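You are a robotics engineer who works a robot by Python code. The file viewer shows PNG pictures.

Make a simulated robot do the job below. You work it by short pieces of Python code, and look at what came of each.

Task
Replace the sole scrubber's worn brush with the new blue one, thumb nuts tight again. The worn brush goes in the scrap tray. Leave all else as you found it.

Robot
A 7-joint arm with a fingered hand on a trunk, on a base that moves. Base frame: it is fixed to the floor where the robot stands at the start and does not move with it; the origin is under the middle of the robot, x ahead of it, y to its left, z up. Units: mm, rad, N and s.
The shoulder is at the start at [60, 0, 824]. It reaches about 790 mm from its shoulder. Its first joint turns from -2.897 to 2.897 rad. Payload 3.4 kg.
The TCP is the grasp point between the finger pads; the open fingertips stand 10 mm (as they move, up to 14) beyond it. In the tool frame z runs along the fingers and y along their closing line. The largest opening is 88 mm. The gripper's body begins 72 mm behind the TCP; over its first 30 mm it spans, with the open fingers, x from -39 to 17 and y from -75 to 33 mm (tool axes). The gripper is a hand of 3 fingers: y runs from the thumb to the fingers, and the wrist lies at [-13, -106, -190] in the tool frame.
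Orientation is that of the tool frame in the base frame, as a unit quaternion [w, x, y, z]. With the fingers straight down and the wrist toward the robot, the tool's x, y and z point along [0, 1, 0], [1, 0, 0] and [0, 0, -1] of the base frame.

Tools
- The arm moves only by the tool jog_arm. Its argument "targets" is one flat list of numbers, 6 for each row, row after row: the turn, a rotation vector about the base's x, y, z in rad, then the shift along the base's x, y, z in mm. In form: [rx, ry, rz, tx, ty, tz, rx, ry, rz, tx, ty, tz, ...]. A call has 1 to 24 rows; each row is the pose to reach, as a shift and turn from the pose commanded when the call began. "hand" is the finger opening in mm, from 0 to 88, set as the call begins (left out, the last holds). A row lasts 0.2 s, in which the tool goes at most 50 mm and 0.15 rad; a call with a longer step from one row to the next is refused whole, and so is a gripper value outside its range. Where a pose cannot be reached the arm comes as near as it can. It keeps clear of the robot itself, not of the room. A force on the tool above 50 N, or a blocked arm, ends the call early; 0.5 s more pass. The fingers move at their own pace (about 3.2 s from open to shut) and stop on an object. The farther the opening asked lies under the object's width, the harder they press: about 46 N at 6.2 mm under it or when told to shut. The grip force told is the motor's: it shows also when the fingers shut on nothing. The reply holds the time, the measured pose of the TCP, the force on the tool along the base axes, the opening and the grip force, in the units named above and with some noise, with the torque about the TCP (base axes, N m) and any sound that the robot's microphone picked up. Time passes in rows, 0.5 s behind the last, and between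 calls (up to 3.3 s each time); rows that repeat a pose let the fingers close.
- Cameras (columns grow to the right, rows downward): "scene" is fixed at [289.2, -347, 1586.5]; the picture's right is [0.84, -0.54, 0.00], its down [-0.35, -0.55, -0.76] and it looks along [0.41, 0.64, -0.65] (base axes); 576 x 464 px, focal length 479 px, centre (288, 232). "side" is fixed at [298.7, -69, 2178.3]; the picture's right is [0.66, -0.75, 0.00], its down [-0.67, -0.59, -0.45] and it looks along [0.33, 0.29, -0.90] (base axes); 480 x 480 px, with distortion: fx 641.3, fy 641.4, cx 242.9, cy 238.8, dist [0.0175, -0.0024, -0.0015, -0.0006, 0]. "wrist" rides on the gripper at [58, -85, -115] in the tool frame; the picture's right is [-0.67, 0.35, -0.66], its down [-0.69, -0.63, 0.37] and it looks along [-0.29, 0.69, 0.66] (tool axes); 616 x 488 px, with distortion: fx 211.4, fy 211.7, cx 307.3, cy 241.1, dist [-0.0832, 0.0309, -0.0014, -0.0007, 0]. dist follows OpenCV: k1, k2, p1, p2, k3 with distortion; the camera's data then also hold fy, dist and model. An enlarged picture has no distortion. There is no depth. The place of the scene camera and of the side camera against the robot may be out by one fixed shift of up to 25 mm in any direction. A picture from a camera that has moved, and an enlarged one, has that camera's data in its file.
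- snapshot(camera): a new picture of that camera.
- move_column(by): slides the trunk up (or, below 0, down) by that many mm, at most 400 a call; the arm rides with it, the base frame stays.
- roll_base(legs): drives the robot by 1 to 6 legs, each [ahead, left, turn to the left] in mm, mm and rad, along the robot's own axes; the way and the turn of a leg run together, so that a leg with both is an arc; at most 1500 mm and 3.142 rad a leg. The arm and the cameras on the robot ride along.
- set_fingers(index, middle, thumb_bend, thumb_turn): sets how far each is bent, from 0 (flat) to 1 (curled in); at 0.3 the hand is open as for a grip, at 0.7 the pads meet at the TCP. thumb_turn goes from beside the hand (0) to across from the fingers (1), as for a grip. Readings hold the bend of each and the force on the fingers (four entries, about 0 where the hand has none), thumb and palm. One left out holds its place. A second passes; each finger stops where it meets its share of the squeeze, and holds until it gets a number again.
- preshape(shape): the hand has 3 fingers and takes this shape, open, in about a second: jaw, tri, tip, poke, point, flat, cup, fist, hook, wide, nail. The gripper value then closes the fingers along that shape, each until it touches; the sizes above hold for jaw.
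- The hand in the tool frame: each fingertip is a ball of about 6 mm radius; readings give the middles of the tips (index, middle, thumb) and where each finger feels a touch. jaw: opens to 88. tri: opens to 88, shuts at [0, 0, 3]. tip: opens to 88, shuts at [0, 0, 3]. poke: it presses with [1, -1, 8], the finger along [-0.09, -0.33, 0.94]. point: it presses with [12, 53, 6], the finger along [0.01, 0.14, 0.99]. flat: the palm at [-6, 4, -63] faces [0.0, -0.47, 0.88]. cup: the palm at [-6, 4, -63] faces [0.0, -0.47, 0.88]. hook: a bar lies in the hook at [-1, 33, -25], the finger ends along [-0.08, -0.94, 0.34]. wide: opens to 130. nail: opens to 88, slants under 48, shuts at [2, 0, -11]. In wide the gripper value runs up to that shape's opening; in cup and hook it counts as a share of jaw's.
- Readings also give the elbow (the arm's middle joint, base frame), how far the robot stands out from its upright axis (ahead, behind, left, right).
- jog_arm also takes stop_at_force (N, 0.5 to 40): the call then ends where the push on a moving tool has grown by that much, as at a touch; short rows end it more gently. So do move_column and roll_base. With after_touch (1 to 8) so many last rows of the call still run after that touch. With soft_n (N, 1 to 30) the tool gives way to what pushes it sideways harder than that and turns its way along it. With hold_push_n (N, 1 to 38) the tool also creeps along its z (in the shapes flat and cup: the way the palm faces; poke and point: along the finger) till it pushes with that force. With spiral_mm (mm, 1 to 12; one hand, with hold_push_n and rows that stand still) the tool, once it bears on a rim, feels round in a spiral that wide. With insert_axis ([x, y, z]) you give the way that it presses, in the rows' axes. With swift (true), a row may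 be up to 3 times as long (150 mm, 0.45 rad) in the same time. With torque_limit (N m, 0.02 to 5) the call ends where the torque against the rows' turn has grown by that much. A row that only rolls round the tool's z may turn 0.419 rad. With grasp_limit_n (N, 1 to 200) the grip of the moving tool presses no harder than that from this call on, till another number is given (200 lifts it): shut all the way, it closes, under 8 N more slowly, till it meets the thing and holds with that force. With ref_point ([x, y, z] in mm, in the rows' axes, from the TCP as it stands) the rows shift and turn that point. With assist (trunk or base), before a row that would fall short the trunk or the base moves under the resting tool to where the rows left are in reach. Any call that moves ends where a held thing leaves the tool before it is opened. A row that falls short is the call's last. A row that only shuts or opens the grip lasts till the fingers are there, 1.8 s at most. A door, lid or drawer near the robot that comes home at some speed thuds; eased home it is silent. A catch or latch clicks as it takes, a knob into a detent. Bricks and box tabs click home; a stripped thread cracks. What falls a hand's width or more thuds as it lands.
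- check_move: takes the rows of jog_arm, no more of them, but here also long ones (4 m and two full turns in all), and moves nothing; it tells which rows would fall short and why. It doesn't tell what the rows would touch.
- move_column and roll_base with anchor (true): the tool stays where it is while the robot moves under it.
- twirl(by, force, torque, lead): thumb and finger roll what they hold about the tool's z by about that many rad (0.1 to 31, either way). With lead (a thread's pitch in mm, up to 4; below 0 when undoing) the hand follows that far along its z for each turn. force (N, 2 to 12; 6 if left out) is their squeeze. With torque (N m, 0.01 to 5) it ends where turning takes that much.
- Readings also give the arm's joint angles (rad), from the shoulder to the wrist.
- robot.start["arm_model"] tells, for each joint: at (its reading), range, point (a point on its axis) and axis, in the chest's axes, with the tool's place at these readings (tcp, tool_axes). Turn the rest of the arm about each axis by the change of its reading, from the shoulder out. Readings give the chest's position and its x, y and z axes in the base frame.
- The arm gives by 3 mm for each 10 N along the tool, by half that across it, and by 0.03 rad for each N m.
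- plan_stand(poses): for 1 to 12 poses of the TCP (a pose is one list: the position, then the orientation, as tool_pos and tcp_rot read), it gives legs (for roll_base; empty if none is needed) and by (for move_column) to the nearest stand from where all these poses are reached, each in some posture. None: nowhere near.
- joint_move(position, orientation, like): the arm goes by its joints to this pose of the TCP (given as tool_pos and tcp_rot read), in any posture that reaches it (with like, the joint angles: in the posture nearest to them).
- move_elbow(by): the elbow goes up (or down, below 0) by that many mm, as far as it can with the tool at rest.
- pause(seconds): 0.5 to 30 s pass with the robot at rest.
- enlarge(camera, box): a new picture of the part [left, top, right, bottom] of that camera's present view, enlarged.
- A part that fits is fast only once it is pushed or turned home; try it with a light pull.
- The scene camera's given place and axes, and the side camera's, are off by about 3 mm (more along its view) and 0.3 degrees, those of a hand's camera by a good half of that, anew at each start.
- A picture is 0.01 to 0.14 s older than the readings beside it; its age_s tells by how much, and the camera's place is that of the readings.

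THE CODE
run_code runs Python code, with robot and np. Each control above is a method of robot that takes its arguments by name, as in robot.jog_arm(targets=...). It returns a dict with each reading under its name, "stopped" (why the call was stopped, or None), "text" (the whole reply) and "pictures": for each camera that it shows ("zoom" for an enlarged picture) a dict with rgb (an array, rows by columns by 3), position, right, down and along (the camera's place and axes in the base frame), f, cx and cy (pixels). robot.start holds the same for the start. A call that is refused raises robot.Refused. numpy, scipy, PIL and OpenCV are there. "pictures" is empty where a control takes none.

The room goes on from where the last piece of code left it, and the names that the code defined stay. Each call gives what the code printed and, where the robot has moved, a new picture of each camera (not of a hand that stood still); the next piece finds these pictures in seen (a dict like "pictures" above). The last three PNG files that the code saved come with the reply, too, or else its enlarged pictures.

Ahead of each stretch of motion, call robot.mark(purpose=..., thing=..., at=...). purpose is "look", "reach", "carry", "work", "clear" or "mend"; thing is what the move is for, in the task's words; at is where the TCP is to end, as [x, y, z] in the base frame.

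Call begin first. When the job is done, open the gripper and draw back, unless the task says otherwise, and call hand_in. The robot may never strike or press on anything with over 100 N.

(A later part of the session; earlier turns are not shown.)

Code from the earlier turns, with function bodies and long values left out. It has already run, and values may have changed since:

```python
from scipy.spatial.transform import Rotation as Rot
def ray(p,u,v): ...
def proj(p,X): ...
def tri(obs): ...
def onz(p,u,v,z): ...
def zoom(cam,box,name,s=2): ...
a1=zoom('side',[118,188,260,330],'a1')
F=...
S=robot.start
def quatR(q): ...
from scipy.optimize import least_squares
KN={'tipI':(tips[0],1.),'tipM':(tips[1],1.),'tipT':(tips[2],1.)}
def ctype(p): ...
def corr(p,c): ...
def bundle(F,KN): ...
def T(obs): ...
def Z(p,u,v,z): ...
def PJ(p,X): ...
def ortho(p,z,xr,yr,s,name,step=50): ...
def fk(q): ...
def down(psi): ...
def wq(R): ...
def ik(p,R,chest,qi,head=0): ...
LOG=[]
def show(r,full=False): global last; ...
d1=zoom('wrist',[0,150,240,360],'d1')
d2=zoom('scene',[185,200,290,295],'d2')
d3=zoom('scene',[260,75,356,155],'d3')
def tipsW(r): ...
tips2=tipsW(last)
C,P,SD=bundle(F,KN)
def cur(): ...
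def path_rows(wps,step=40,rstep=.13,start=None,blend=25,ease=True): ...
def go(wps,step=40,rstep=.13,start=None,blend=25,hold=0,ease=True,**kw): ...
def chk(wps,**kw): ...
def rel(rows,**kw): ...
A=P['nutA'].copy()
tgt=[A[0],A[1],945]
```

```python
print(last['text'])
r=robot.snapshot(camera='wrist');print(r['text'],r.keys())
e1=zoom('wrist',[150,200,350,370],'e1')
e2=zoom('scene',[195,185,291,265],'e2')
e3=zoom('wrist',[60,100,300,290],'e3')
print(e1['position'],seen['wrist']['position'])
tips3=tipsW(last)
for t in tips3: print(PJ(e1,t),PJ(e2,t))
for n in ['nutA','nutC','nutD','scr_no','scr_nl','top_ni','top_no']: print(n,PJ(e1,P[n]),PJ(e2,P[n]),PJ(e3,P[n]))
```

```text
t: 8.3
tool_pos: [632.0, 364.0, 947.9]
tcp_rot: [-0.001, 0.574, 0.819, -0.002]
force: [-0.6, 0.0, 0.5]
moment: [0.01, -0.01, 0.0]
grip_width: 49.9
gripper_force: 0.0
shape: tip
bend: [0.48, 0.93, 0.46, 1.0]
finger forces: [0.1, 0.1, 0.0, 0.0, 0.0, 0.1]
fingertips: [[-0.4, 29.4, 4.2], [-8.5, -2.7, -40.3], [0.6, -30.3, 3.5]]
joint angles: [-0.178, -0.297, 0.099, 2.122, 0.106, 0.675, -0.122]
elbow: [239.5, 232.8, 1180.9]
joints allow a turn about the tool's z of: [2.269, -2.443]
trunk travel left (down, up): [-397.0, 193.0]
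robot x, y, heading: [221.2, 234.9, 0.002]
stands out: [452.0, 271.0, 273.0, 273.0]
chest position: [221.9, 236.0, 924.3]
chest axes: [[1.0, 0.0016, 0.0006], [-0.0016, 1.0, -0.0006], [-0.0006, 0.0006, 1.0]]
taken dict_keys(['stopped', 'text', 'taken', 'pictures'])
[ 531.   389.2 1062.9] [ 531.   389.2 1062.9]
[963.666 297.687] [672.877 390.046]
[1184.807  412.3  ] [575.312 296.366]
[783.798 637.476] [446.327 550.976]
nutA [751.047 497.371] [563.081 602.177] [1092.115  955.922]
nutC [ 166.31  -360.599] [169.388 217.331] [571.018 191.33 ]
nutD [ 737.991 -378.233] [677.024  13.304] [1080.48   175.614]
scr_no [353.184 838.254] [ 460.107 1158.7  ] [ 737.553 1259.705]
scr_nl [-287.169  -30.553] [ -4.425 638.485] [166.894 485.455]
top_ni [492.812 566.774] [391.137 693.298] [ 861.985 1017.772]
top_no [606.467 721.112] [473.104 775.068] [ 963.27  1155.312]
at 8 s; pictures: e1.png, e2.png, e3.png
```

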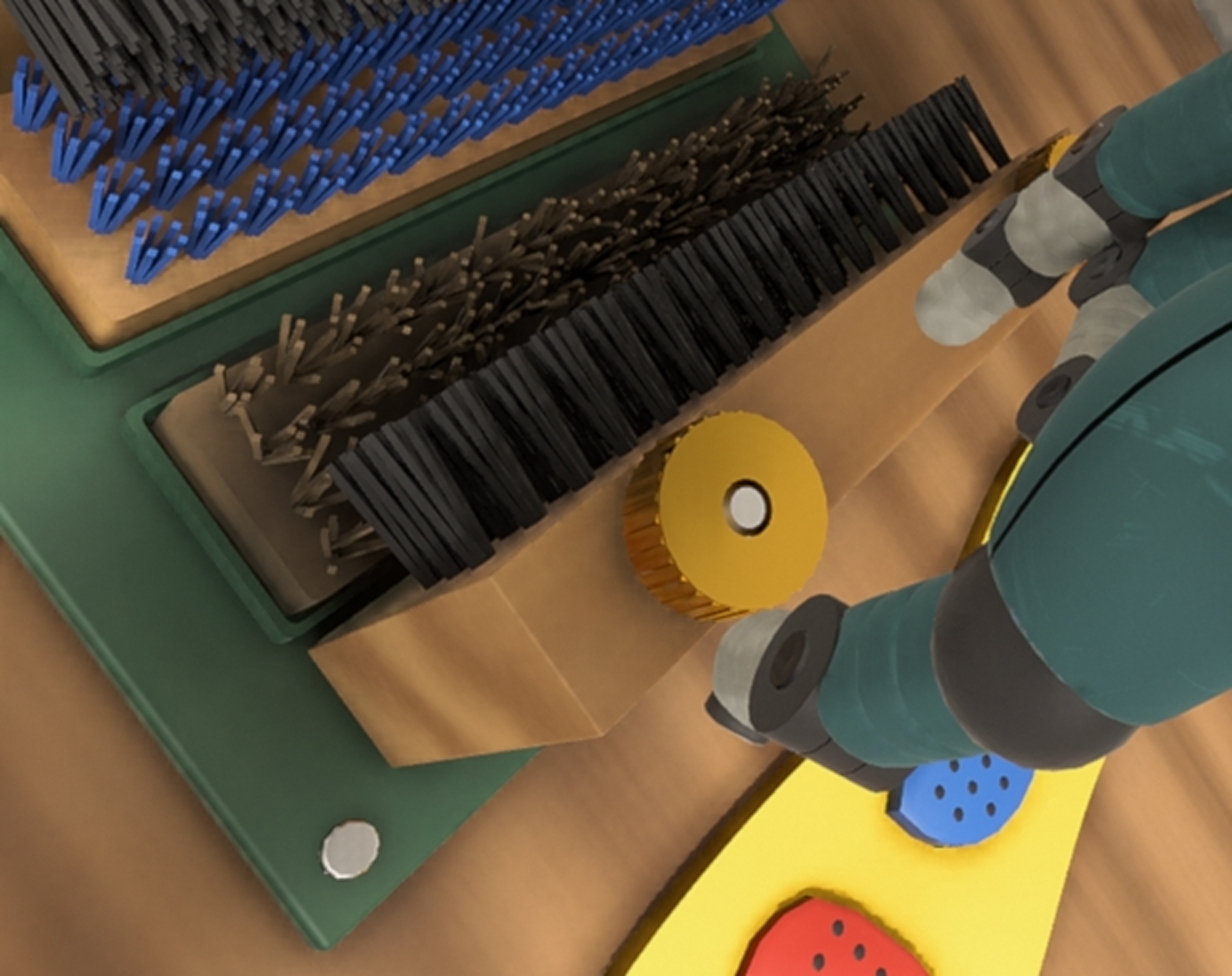

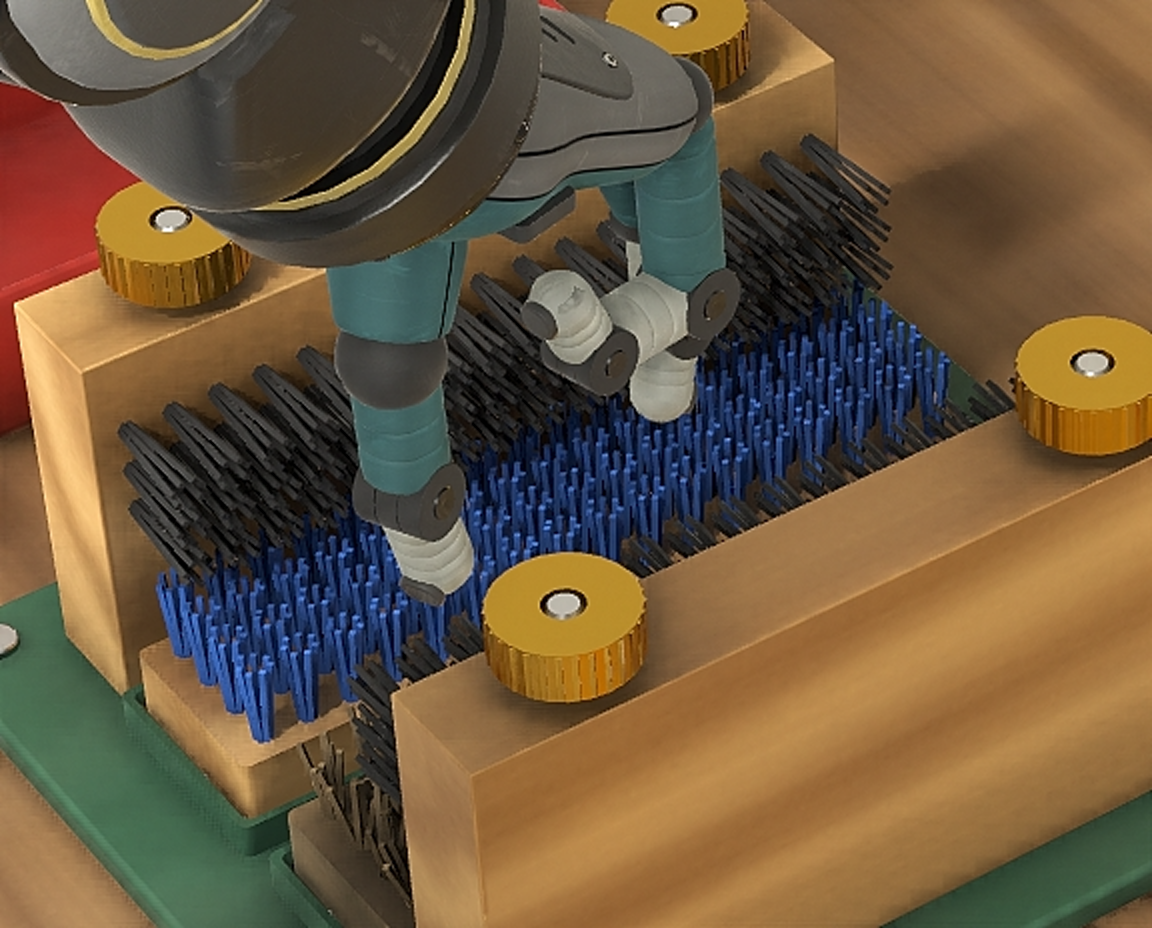

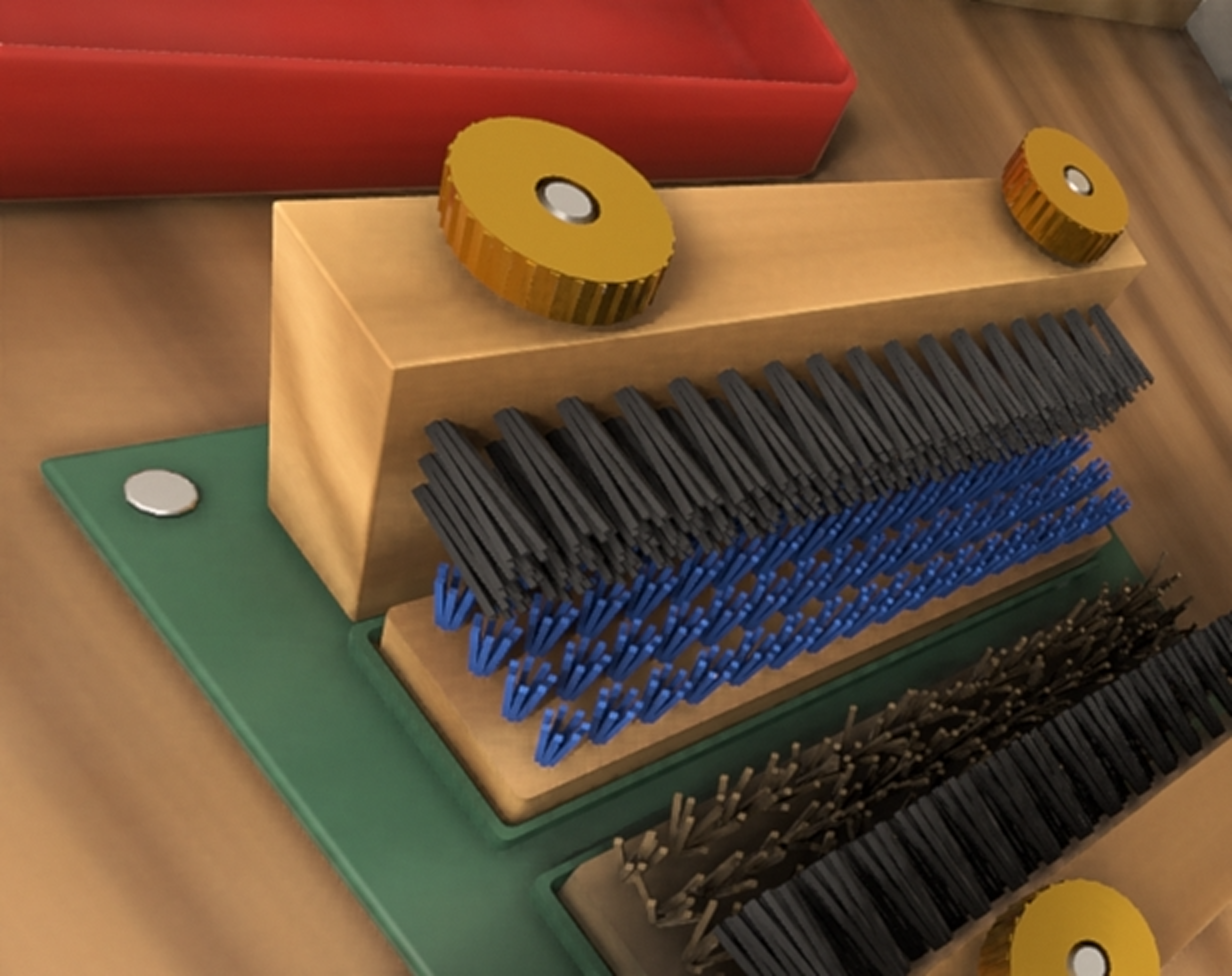

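```python
def pnp(obs,r=None,verbose=True):
    # obs: (pic,u,v,X); solves rigid correction of the hand about the TCP
    r=r or last;tcp=np.array(r['tool_pos'])
    def cam(p,x):
        q=corr(p,C);Rr=Rot.from_rotvec(x[3:])
        q['position']=tcp+x[:3]+Rr.apply(q['position']-tcp)
        for k in('right','down','along'): q[k]=Rr.apply(q[k])
        return q
    def res(x):
        o=[x[:3]/1.5,x[3:]/.006]
        for p,u,v,X in obs:
            q=cam(p,x);o.append((proj(q,X)-[u,v])*np.linalg.norm(X-q['position'])/p['f']/.35)
        return np.concatenate(o)
    s=least_squares(res,np.zeros(6),x_scale=[1,1,1,.005,.005,.005])
    if verbose: print('dx',s.x[:3].round(2),'dr',s.x[3:].round(4),'tcp',(tcp+s.x[:3]).round(1),'res',(s.fun[6:]*.35).round(1))
    return s.x,(lambda p:cam(p,s.x))
x,cf=pnp([(e1,747,508,P['nutA']),(e1,351,850,P['scr_no']),(e1,489,576,P['top_ni']),(e1,603,734,P['top_no']),(e1,393,767,P['bot_no']),(e3,567,201,P['nutC']),(e3,1077,181,P['nutD']),(e3,162,492,P['scr_nl']),(e3,274,202,P['Ltop_no']),(e3,1146,262,P['Ltop_fi'])])
E1=cf(e1);E3=cf(e3)
sc=lambda p:corr(p,C)
print('worn corner inner top',tri([(E1,172,402),(sc(d2),389,536)]))
print('blue corner inner top',tri([(E1,104,322),(sc(d2),353,499)]))
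print('pocket outer corner in',tri([(E1,126,412),(sc(d2),372,572),(sc(a1),311,706)]))
print('pocket outer corner out',tri([(E1,286,640),(sc(d2),486,696),(sc(a1),424,792)]))
print('pocketL outer corner in',tri([(E1,93,368),(sc(d2),353,553),(sc(a1),286,689)]))
print('bot_ni',tri([(E1,309,651),(sc(d2),505,722),(sc(a1),439,800)]))
print('nut rim',[onz(E1,u,v,912.8) for u,v in [(659,500),(828,515),(735,411),(750,610)]])
print('side bristle',tri([(E3,432,420),(sc(d2),250,209)]), onz(E1,331,468,870),onz(E1,428,588,878))
```

```text
dx [1.   0.89 0.18] dr [ 0.002 -0.002 -0.   ] tcp [633.  364.9 948.1] res [ 0.3 -0.2 -0.2 -0.3  0.1  0.2  0.1 -0.3 -0.1 -0.3 -0.1 -0.5  0.3 -0.1
 -0.1  0.3 -0.3  0.4  0.3  0.6]
worn corner inner top (array([596.5, 426.5, 829.5]), [0.2, 0.2])
blue corner inner top (array([595.1, 444.1, 828.1]), [0.8, 0.8])
pocket outer corner in (array([592.9, 429.8, 817.1]), [0.3, 0.2, 0.5])
pocket outer corner out (array([596.5, 380.3, 815.3]), [0.8, 0.7, 0.1])
pocketL outer corner in (array([592.5, 440.2, 815.5]), [0.2, 0.2, 0.4])
bot_ni (array([599.3, 376.2, 809.4]), [0.2, 0.2, 0.4])
nut rim [array([618.1, 372.7, 912.8]), array([641.7, 355.3, 912.8]), array([636.7, 377.2, 912.8]), array([621.4, 352.1, 912.8])]
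side bristle (array([598.9, 495. , 880.1]), [0.4, 0.4]) [598.5 401.  870. ] [598.5 378.  878. ]
at 8 s; pictures: none, as the robot has not moved
```

```python
robot.mark(purpose='reach',thing='near thumb nut',at=[629.8,364.0,910.6])
go([([629.8,363.9,910.6],20)],step=14)
robot.mark(purpose='work',thing='near thumb nut',at=[629.8,364.0,912])
r=show(robot.twirl(by=-6.28,force=10,torque=0.6,lead=-1.0),True)
e1b=zoom('wrist',[220,210,360,330],'e1')
e2b=zoom('scene',[195,195,291,275],'e2')
```

```text
t 9.8 pos [630.6, 364.9, 909.3] psi 20.0 z [-0.     0.003 -1.   ] F [0.5, -0.5, 0.5] M [0.02, -0.02, -0.01] w 49.9 gf 0.1 stop None
   tips [[-0.4, 29.4, 4.2], [-8.5, -2.7, -40.3], [0.6, -30.3, 3.5]] ff [0.0, 0.1, 0.0, 0.2, 0.1, 0.0] {"joints allow a turn about the tool's z of": [2.793, -2.967]}
t: 44.1
tool_pos: [632.0, 363.4, 911.1]
tcp_rot: [0.001, 0.573, 0.82, 0.001]
force: [0.2, 0.1, 0.0]
mean force: [-0.41, -0.14, -0.31]
moment: [-0.01, 0.02, 0.02]
grip_width: 27.2
gripper_force: 0.1
shape: tip
bend: [0.57, 1.0, 0.58, 1.0]
finger forces: [0.1, 0.0, 0.0, 0.1, 0.2, 0.0]
fingertips: [[0.9, 19.1, 2.8], [-7.2, -3.3, -47.9], [1.0, -19.5, 2.8]]
joint angles: [-0.15, -0.271, 0.129, 2.217, 0.14, 0.552, -0.157]
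elbow: [245.9, 235.5, 1185.1]
trunk travel left (down, up): [-397.0, 193.0]
robot x, y, heading: [221.2, 234.9, 0.002]
stands out: [448.0, 271.0, 273.0, 273.0]
chest position: [221.9, 236.0, 924.3]
chest axes: [[1.0, 0.0016, 0.0007], [-0.0016, 1.0, -0.0007], [-0.0007, 0.0007, 1.0]]
fingers rolled: -6.283
strokes: 4
at 44 s; pictures: scene, wrist, side, e1.png, e2.png
```

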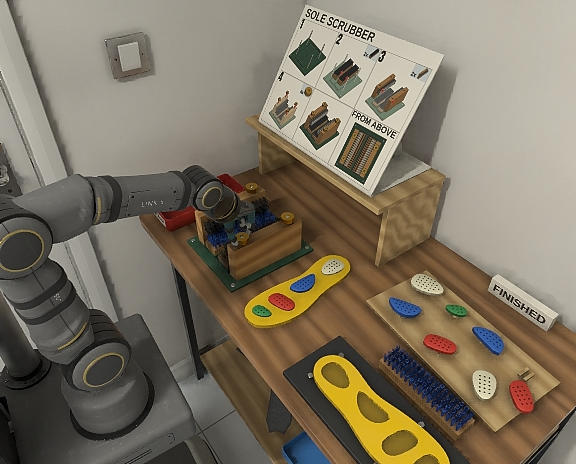

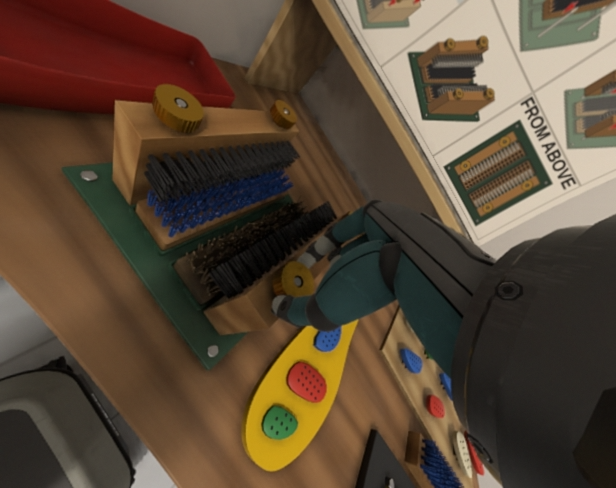

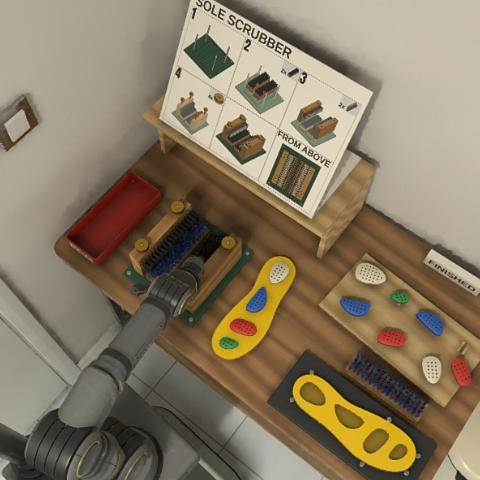

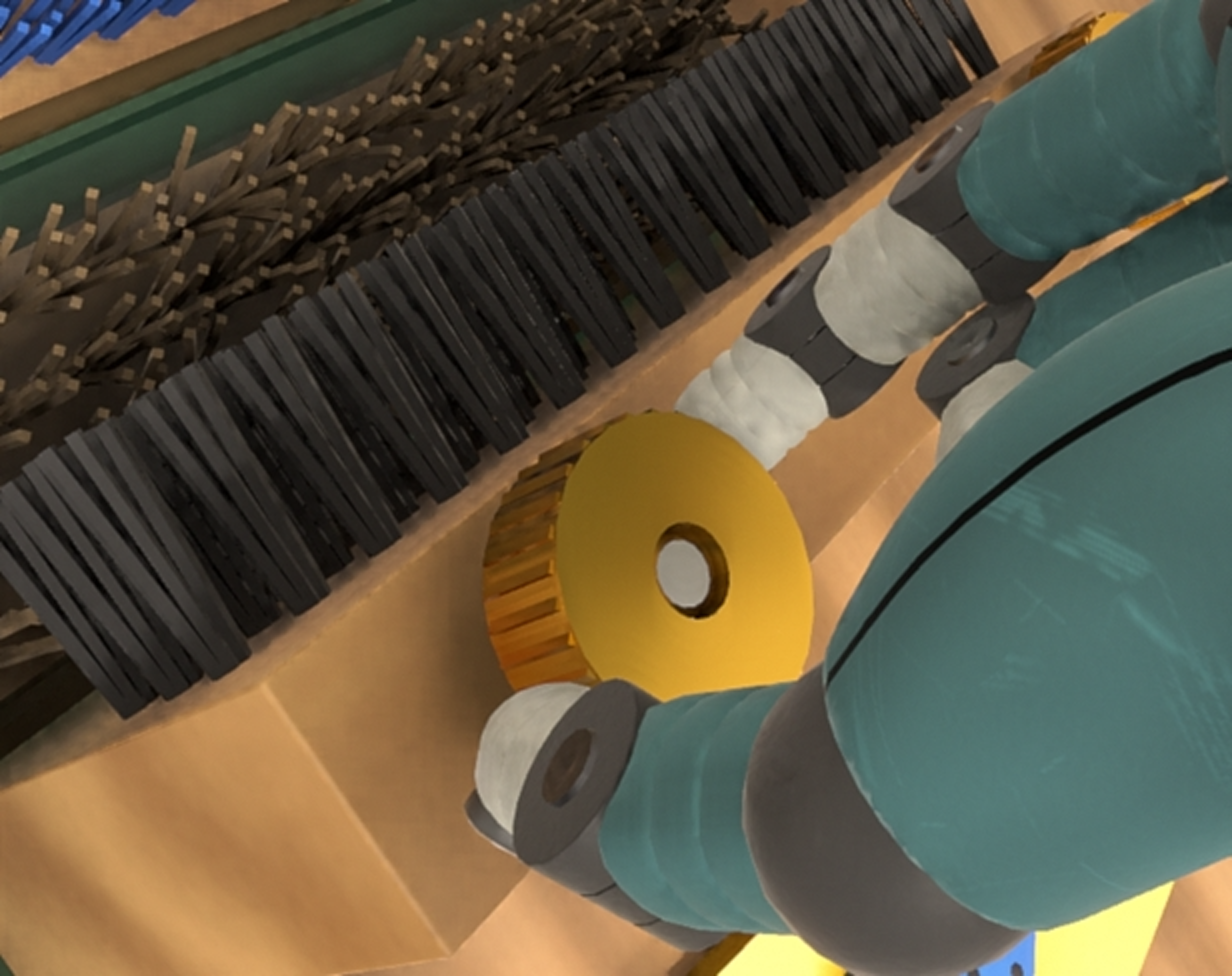

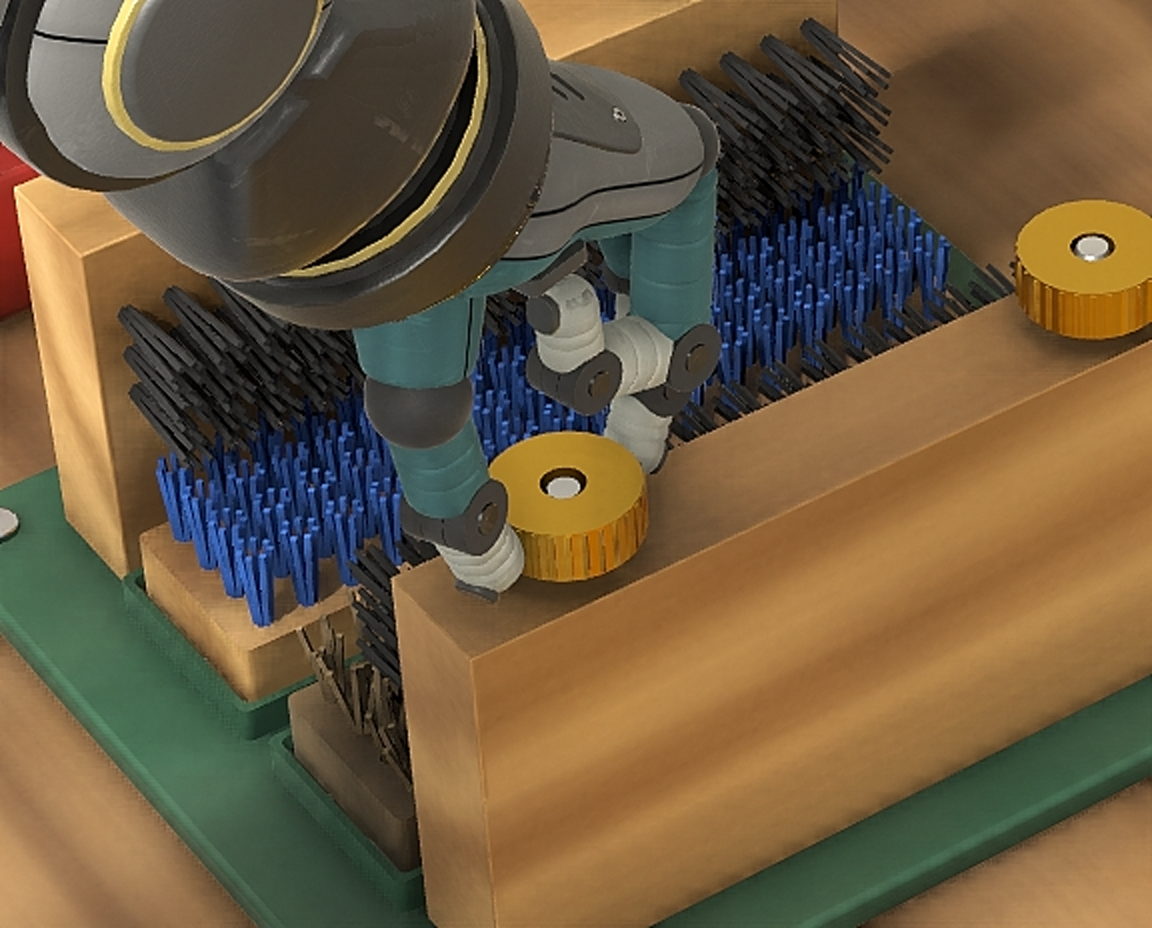

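```python
r=show(robot.twirl(by=-31,force=8,lead=-1.0),True)
e1c=zoom('wrist',[220,210,360,330],'e1')
e2c=zoom('scene',[195,195,291,275],'e2')
```

```text
t: 115.2
tool_pos: [630.2, 363.3, 914.2]
tcp_rot: [0.002, -0.642, 0.767, 0.0]
force: [0.1, -0.7, -0.3]
mean force: [0.35, 0.04, -0.16]
moment: [0.0, -0.03, 0.0]
grip_width: 32.0
gripper_force: 0.1
shape: tip
bend: [0.55, 0.95, 0.56, 1.0]
finger forces: [0.0, 0.0, 0.0, 0.0, 0.0, 0.0]
fingertips: [[-0.6, 22.4, 3.5], [-6.7, -2.7, -42.0], [0.6, -23.2, 3.3]]
joint angles: [-0.3, 0.513, -0.066, 1.265, 0.302, 1.951, -2.704]
elbow: [435.1, 284.3, 1135.4]
trunk travel left (down, up): [-397.0, 193.0]
robot x, y, heading: [221.2, 234.9, 0.002]
stands out: [568.0, 271.0, 273.0, 273.0]
chest position: [222.4, 236.1, 924.3]
chest axes: [[1.0, 0.0016, 0.0001], [-0.0016, 1.0, -0.0008], [-0.0001, 0.0008, 1.0]]
fingers rolled: -18.326
strokes: 7
at 115 s; pictures: scene, wrist, side, e1.png, e2.png
```

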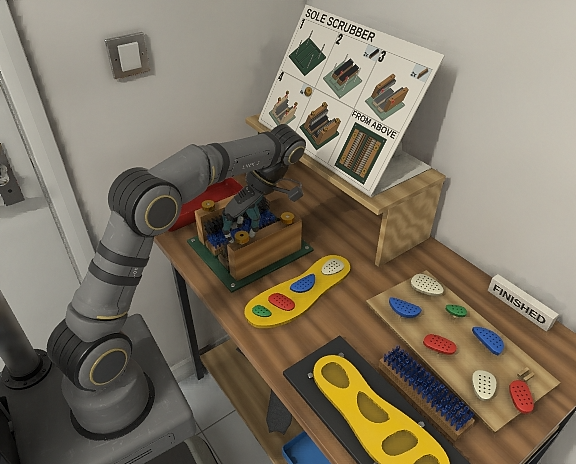

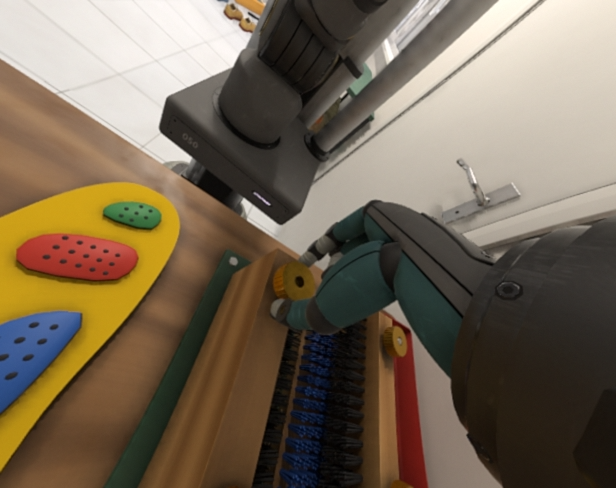

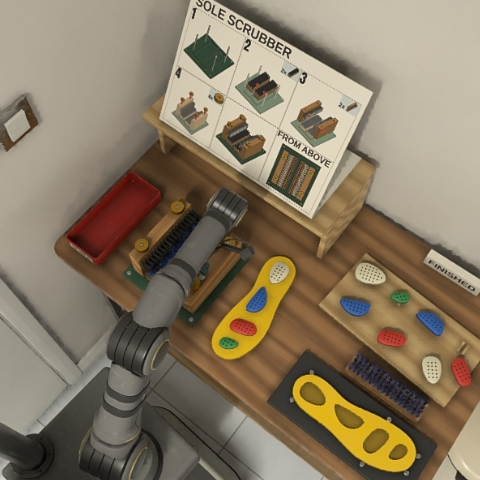

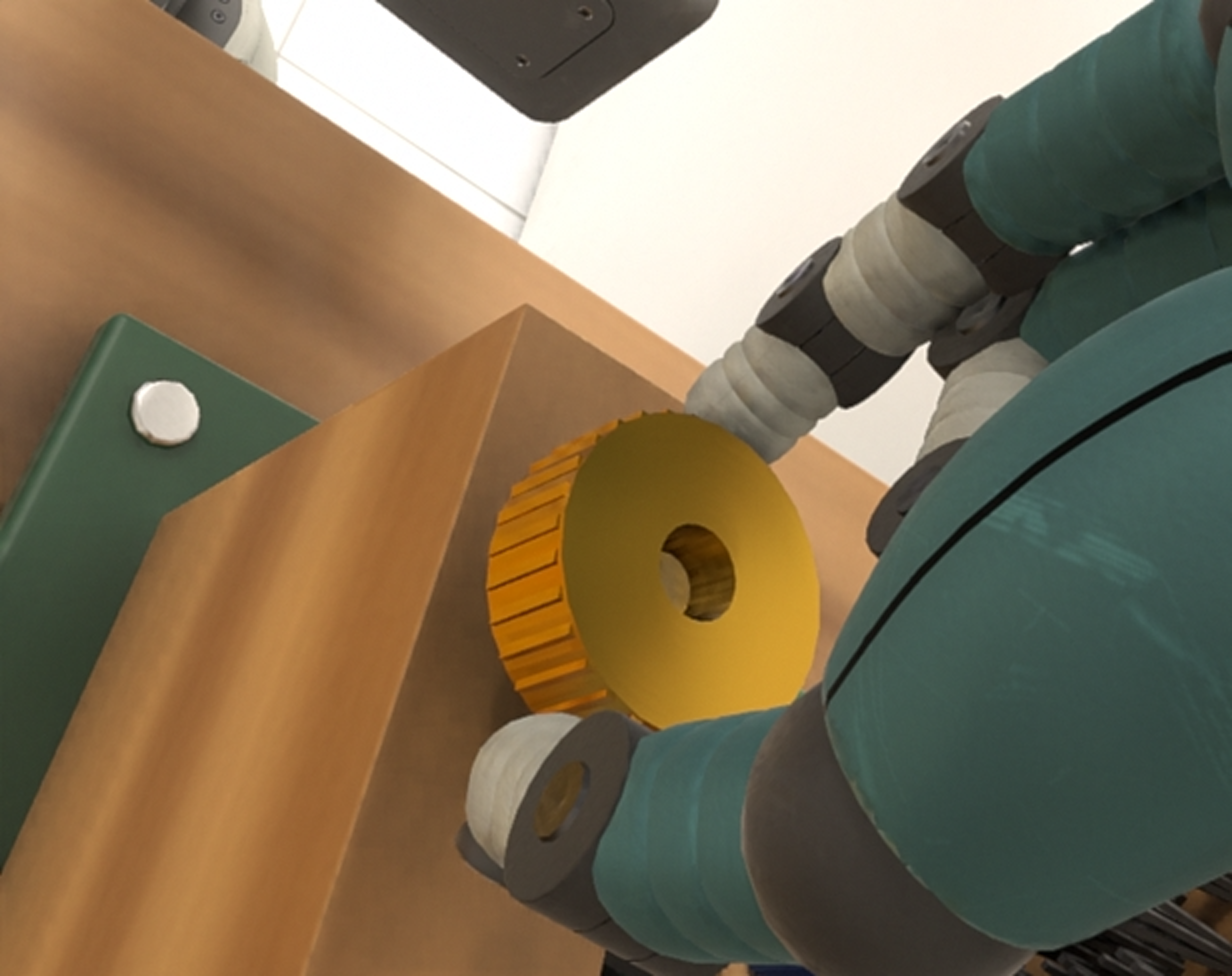

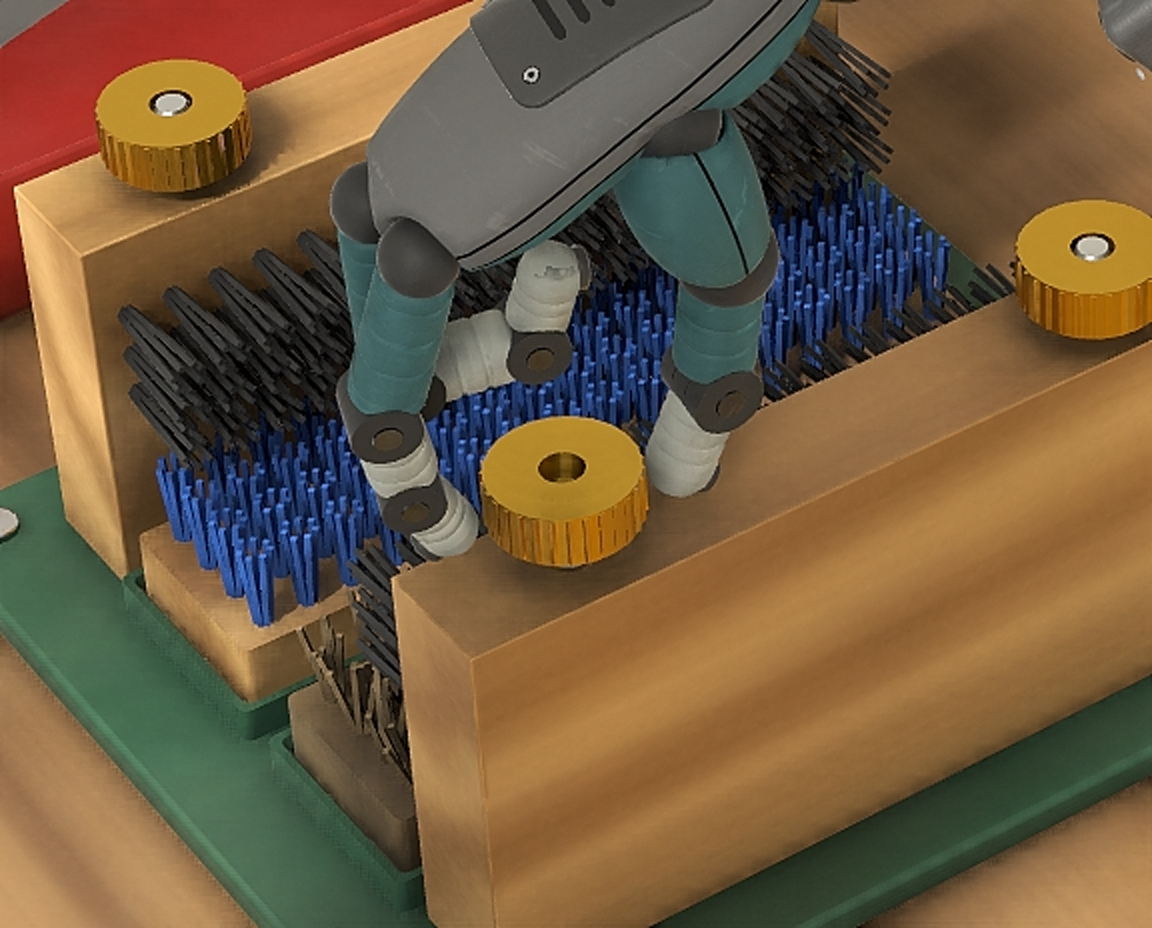

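```python
r=show(robot.twirl(by=-31,force=8,lead=-1.25),True)
e1d=zoom('wrist',[220,210,360,330],'e1',1)
e2d=zoom('scene',[195,195,291,275],'e2')
```

```text
t: 130.5
tool_pos: [630.2, 365.4, 919.8]
tcp_rot: [0.004, -0.641, 0.768, -0.001]
force: [0.7, -0.1, 0.4]
moment: [-0.03, -0.03, -0.01]
grip_width: 23.2
gripper_force: 7.6
shape: tip
bend: [0.6, 1.0, 0.6, 1.0]
finger forces: [7.1, 0.0, 0.0, 0.0, 7.3, 0.1]
fingertips: [[0.6, 17.1, 2.8], [-7.0, -0.8, -50.0], [1.0, -18.5, 3.0]]
touch: [[0.5, 13.2, 3.2], -, [-0.7, -13.6, 3.4]]
joint angles: [-0.298, 0.51, -0.059, 1.248, 0.302, 1.965, -2.691]
elbow: [433.2, 281.7, 1132.8]
trunk travel left (down, up): [-397.0, 193.0]
robot x, y, heading: [221.2, 234.9, 0.002]
stands out: [568.0, 271.0, 273.0, 273.0]
chest position: [222.4, 236.1, 924.3]
chest axes: [[1.0, 0.0016, 0.0001], [-0.0016, 1.0, -0.0008], [-0.0001, 0.0008, 1.0]]
fingers rolled: -3.142
strokes: 2
stopped: it has come off its thread and is still held
at 130 s; pictures: scene, wrist, side, e1.png, e2.png
```

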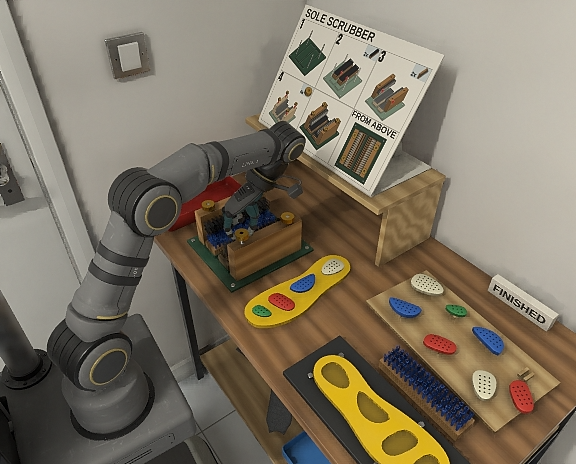

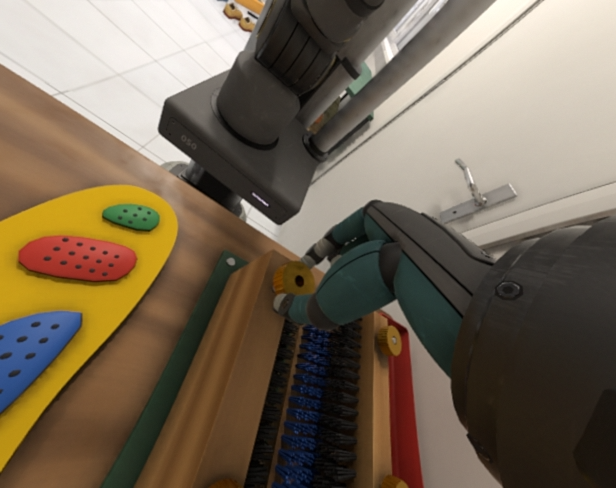

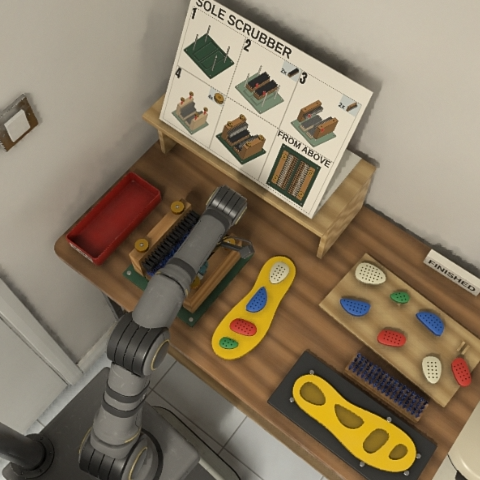

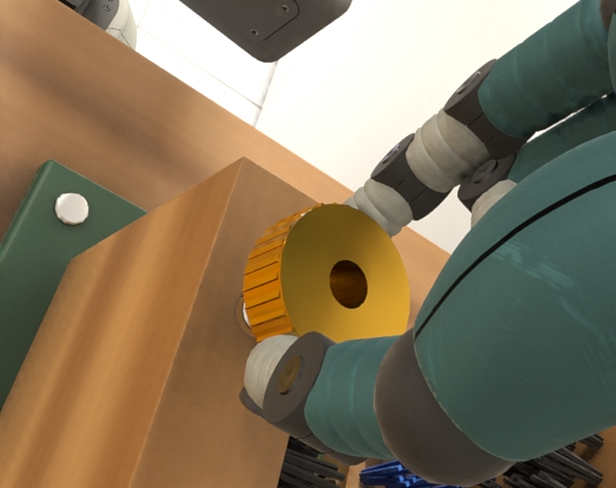

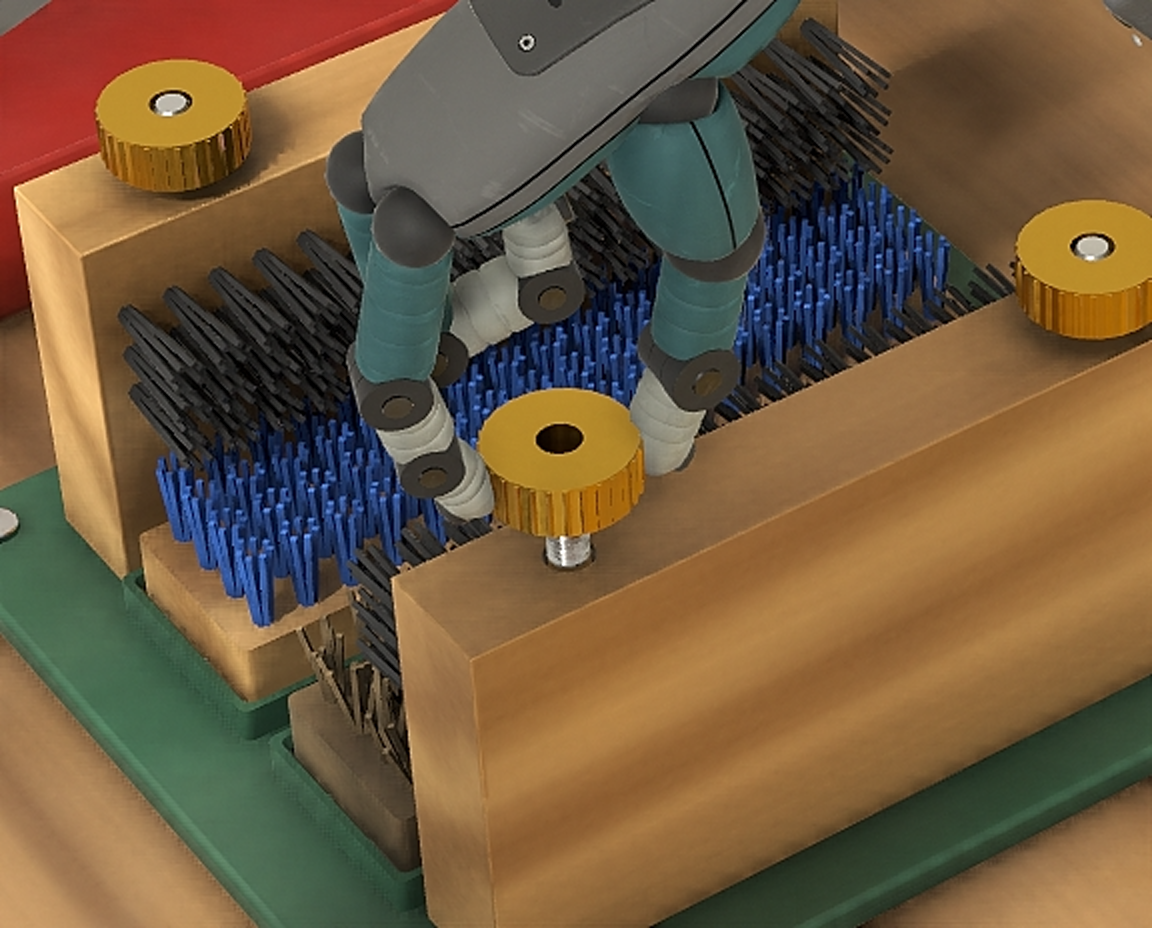

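```python
PA=np.array([788,186.])
robot.mark(purpose='carry',thing='near thumb nut',at=[788,186,814])
p,R=cur()
rows1=[[0,0,0,0,0,3],[0,0,0,0,0,8],[0,0,0,0,0,15]]
rows2=path_rows([([p[0],p[1],960],160),([720,260,950],95),([788,186,890],45),([788,186,824],40)],start=(p+[0,0,15],R),step=30,rstep=.135,blend=40)
rows2[:,5]+=15
rows=np.vstack([rows1,rows2]);print(len(rows))
print(robot.check_move(targets=rows.ravel().tolist())['text'] if len(rows)<=24 else 'long')
```

```text
23
every row is in reach
fingertips at the last pose, as now bent (base frame): [[801.0, 196.0, 820.0], [791.0, 179.0, 873.0], [773.0, 173.0, 820.0]]
at 130 s; pictures: scene, wrist, side
```

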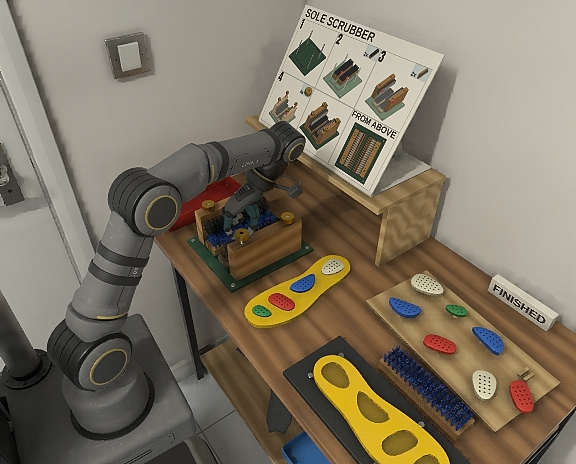

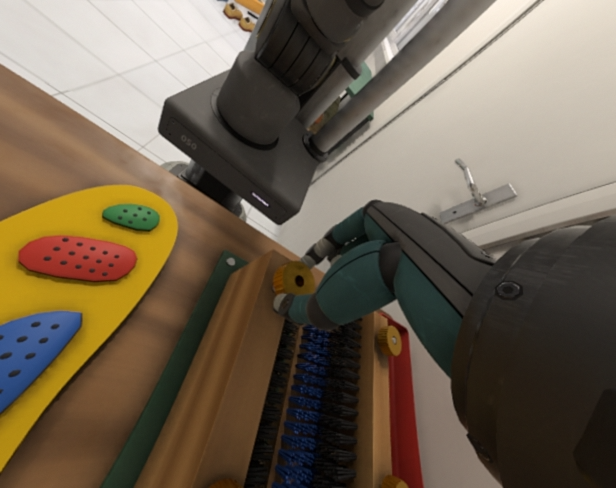

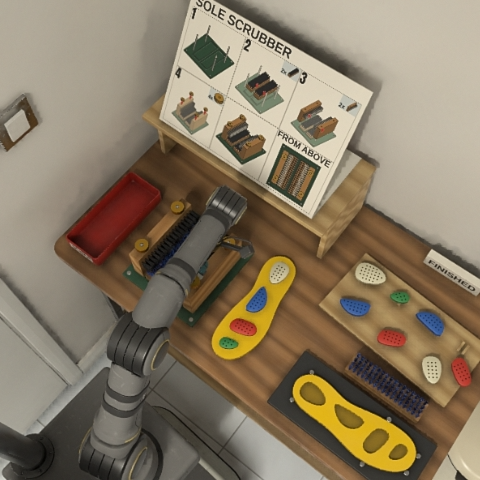

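```python
r=show(robot.jog_arm(targets=rows.ravel().tolist()))
if not r['stopped']:
    rel([[0,0,-4*i] for i in range(1,3)]+[[0,0,-8-1.5*i] for i in range(1,6)],stop_at_force=2.5)
e1d=zoom('wrist',[220,210,360,330],'e1',1)
def zat(cam,X,half,name,s=2):
    base=robot.snapshot(camera=cam)['pictures'][cam]
    u,v=PJ(base,X);h,w=base['rgb'].shape[:2];hw=half*w/h
    u=min(max(u,hw),w-hw);v=min(max(v,half),h-half)
    return zoom(cam,[u-hw,v-half,u+hw,v+half],name,s)
g=zat('scene',cur()[0],39,'e2',1)
```

```text
t 135.7 pos [788.3, 185.6, 824.0] psi 40.1 z [ 0.003  0.003 -1.   ] F [-1.0, -0.2, -1.6] M [0.03, -0.02, 0.01] w 27.8 gf 45.8 stop None
   tips [[0.4, 26.6, 2.3], [-7.4, -2.3, -48.9], [-2.0, -5.8, -0.8]] ff [33.0, 0.0, 0.1, 0.0, 33.0, 0.0] {'touch': [[-0.4, 23.7, 1.0], None, [-0.9, -3.3, -0.4]], "joints allow a turn about the tool's z of": [2.967, -1.047]}
t 137.8 pos [786.5, 183.4, 810.6] psi 40.1 z [ 0.003  0.003 -1.   ] F [0.8, 0.0, 0.9] M [0.06, 0.0, -0.03] w 26.7 gf 46.5 stop stopped in row 7: the force on the tool changed by as much as was asked; the commanded pose now lies on the row's line, as far along as the tool got
   tips [[0.0, 26.1, 1.2], [-7.4, -2.3, -48.9], [-2.3, -7.1, 0.3]] ff [34.2, 0.0, 0.0, 0.0, 34.2, 0.0] {'touch': [[0.2, 24.1, 0.9], None, [-2.1, -4.5, 0.3]], "joints allow a turn about the tool's z of": [2.967, -1.222], 'stopped in row 7': "the force on the tool changed by as much as was asked; the commanded pose now lies on the row's line, as far along as the tool got"}
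at 138 s; pictures: scene, wrist, side, e1.png, e2.png
```

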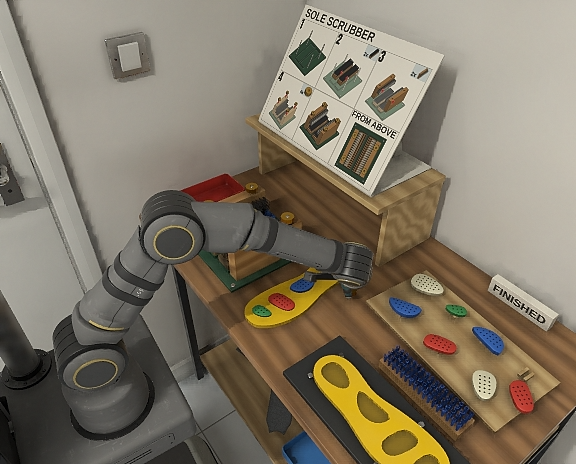

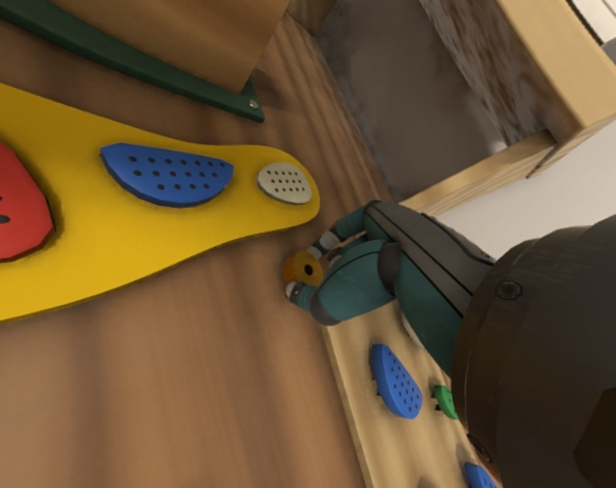

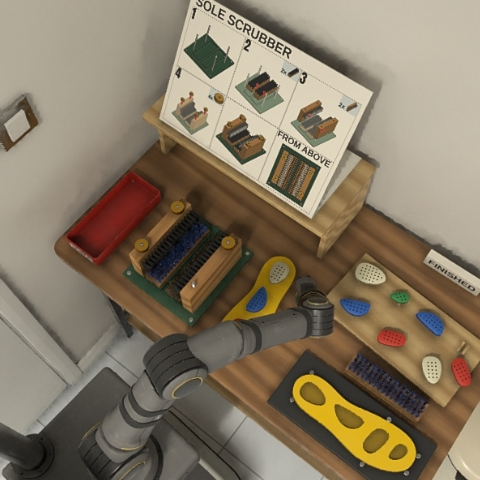

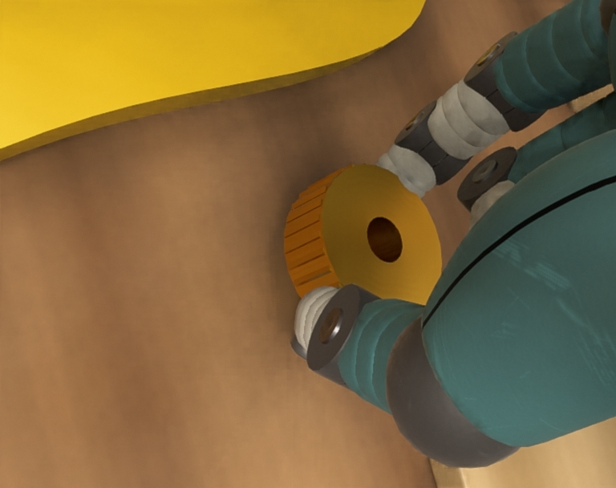

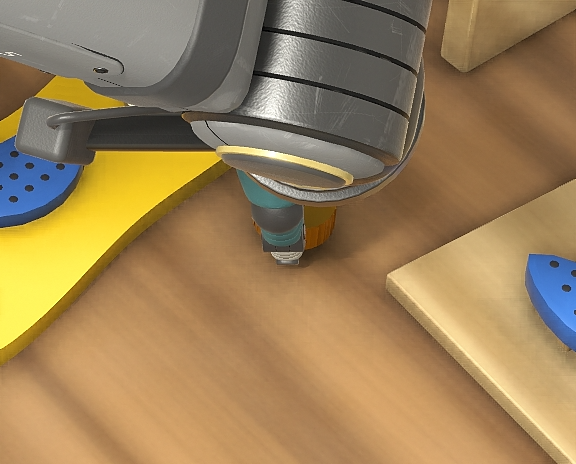

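```python
B=P['nutB'].copy()
robot.mark(purpose='clear',thing='near thumb nut',at=[786.5,183.4,811])
rel([[0,0,0]],hand=48)
robot.mark(purpose='reach',thing='far thumb nut',at=[749.4,372.2,910])
p,R=cur()
go([([p[0],p[1],930],30),([B[0]+5,B[1]-20,975],-15),([B[0],B[1],935],-20)],blend=50,step=35)
e1=zoom('wrist',[150,150,400,350],'e1')
e2=zat('scene',B,39,'e2')
e3=zat('scene',[792,190,815],39,'e3',1)
for t in tipsW(last): print(PJ(e1,t),PJ(e2,t))
for n in ['nutB','nutD','scr_fo','top_fo']: print(n,PJ(e1,P[n]),PJ(e2,P[n]))
```

```text
t 140.3 pos [786.6, 183.4, 810.2] psi 40.1 z [ 0.003  0.003 -1.   ] F [-1.0, 1.0, -0.2] M [0.04, 0.0, 0.01] w 53.2 gf 0.0 stop None
   tips [[-0.8, 35.2, 3.1], [-7.5, -3.4, -39.8], [0.2, -33.8, 1.7]] ff [0.1, 0.0, 0.1, 0.0, 0.0, 0.1] {'mean force': [-0.13, 0.1, 0.52], "joints allow a turn about the tool's z of": [2.967, -1.222]}
t 143.4 pos [751.5, 375.7, 937.0] psi -19.8 z [-0.005 -0.003 -1.   ] F [0.8, -0.8, 0.0] M [0.01, 0.03, -0.02] w 49.1 gf 0.1 stop None
   tips [[-0.2, 30.0, 3.9], [-7.5, -3.4, -39.8], [0.4, -31.5, 1.7]] ff [0.0, 0.0, 0.0, 0.0, 0.0, 0.0] {"joints allow a turn about the tool's z of": [1.396, -2.443]}
[785.74  483.426] [732.687 348.276]
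[963.636 581.256] [567.418 201.022]
[632.141 784.376] [409.49  380.151]
nutB [660.432 657.425] [576.458 465.   ]
nutD [-686.962  227.21 ] [152.34  109.061]
scr_fo [518.671 601.997] [809.242 838.85 ]
top_fo [684.682 549.   ] [746.004 511.98 ]
at 143 s; pictures: scene, wrist, side, e1.png, e2.png, e3.png
```

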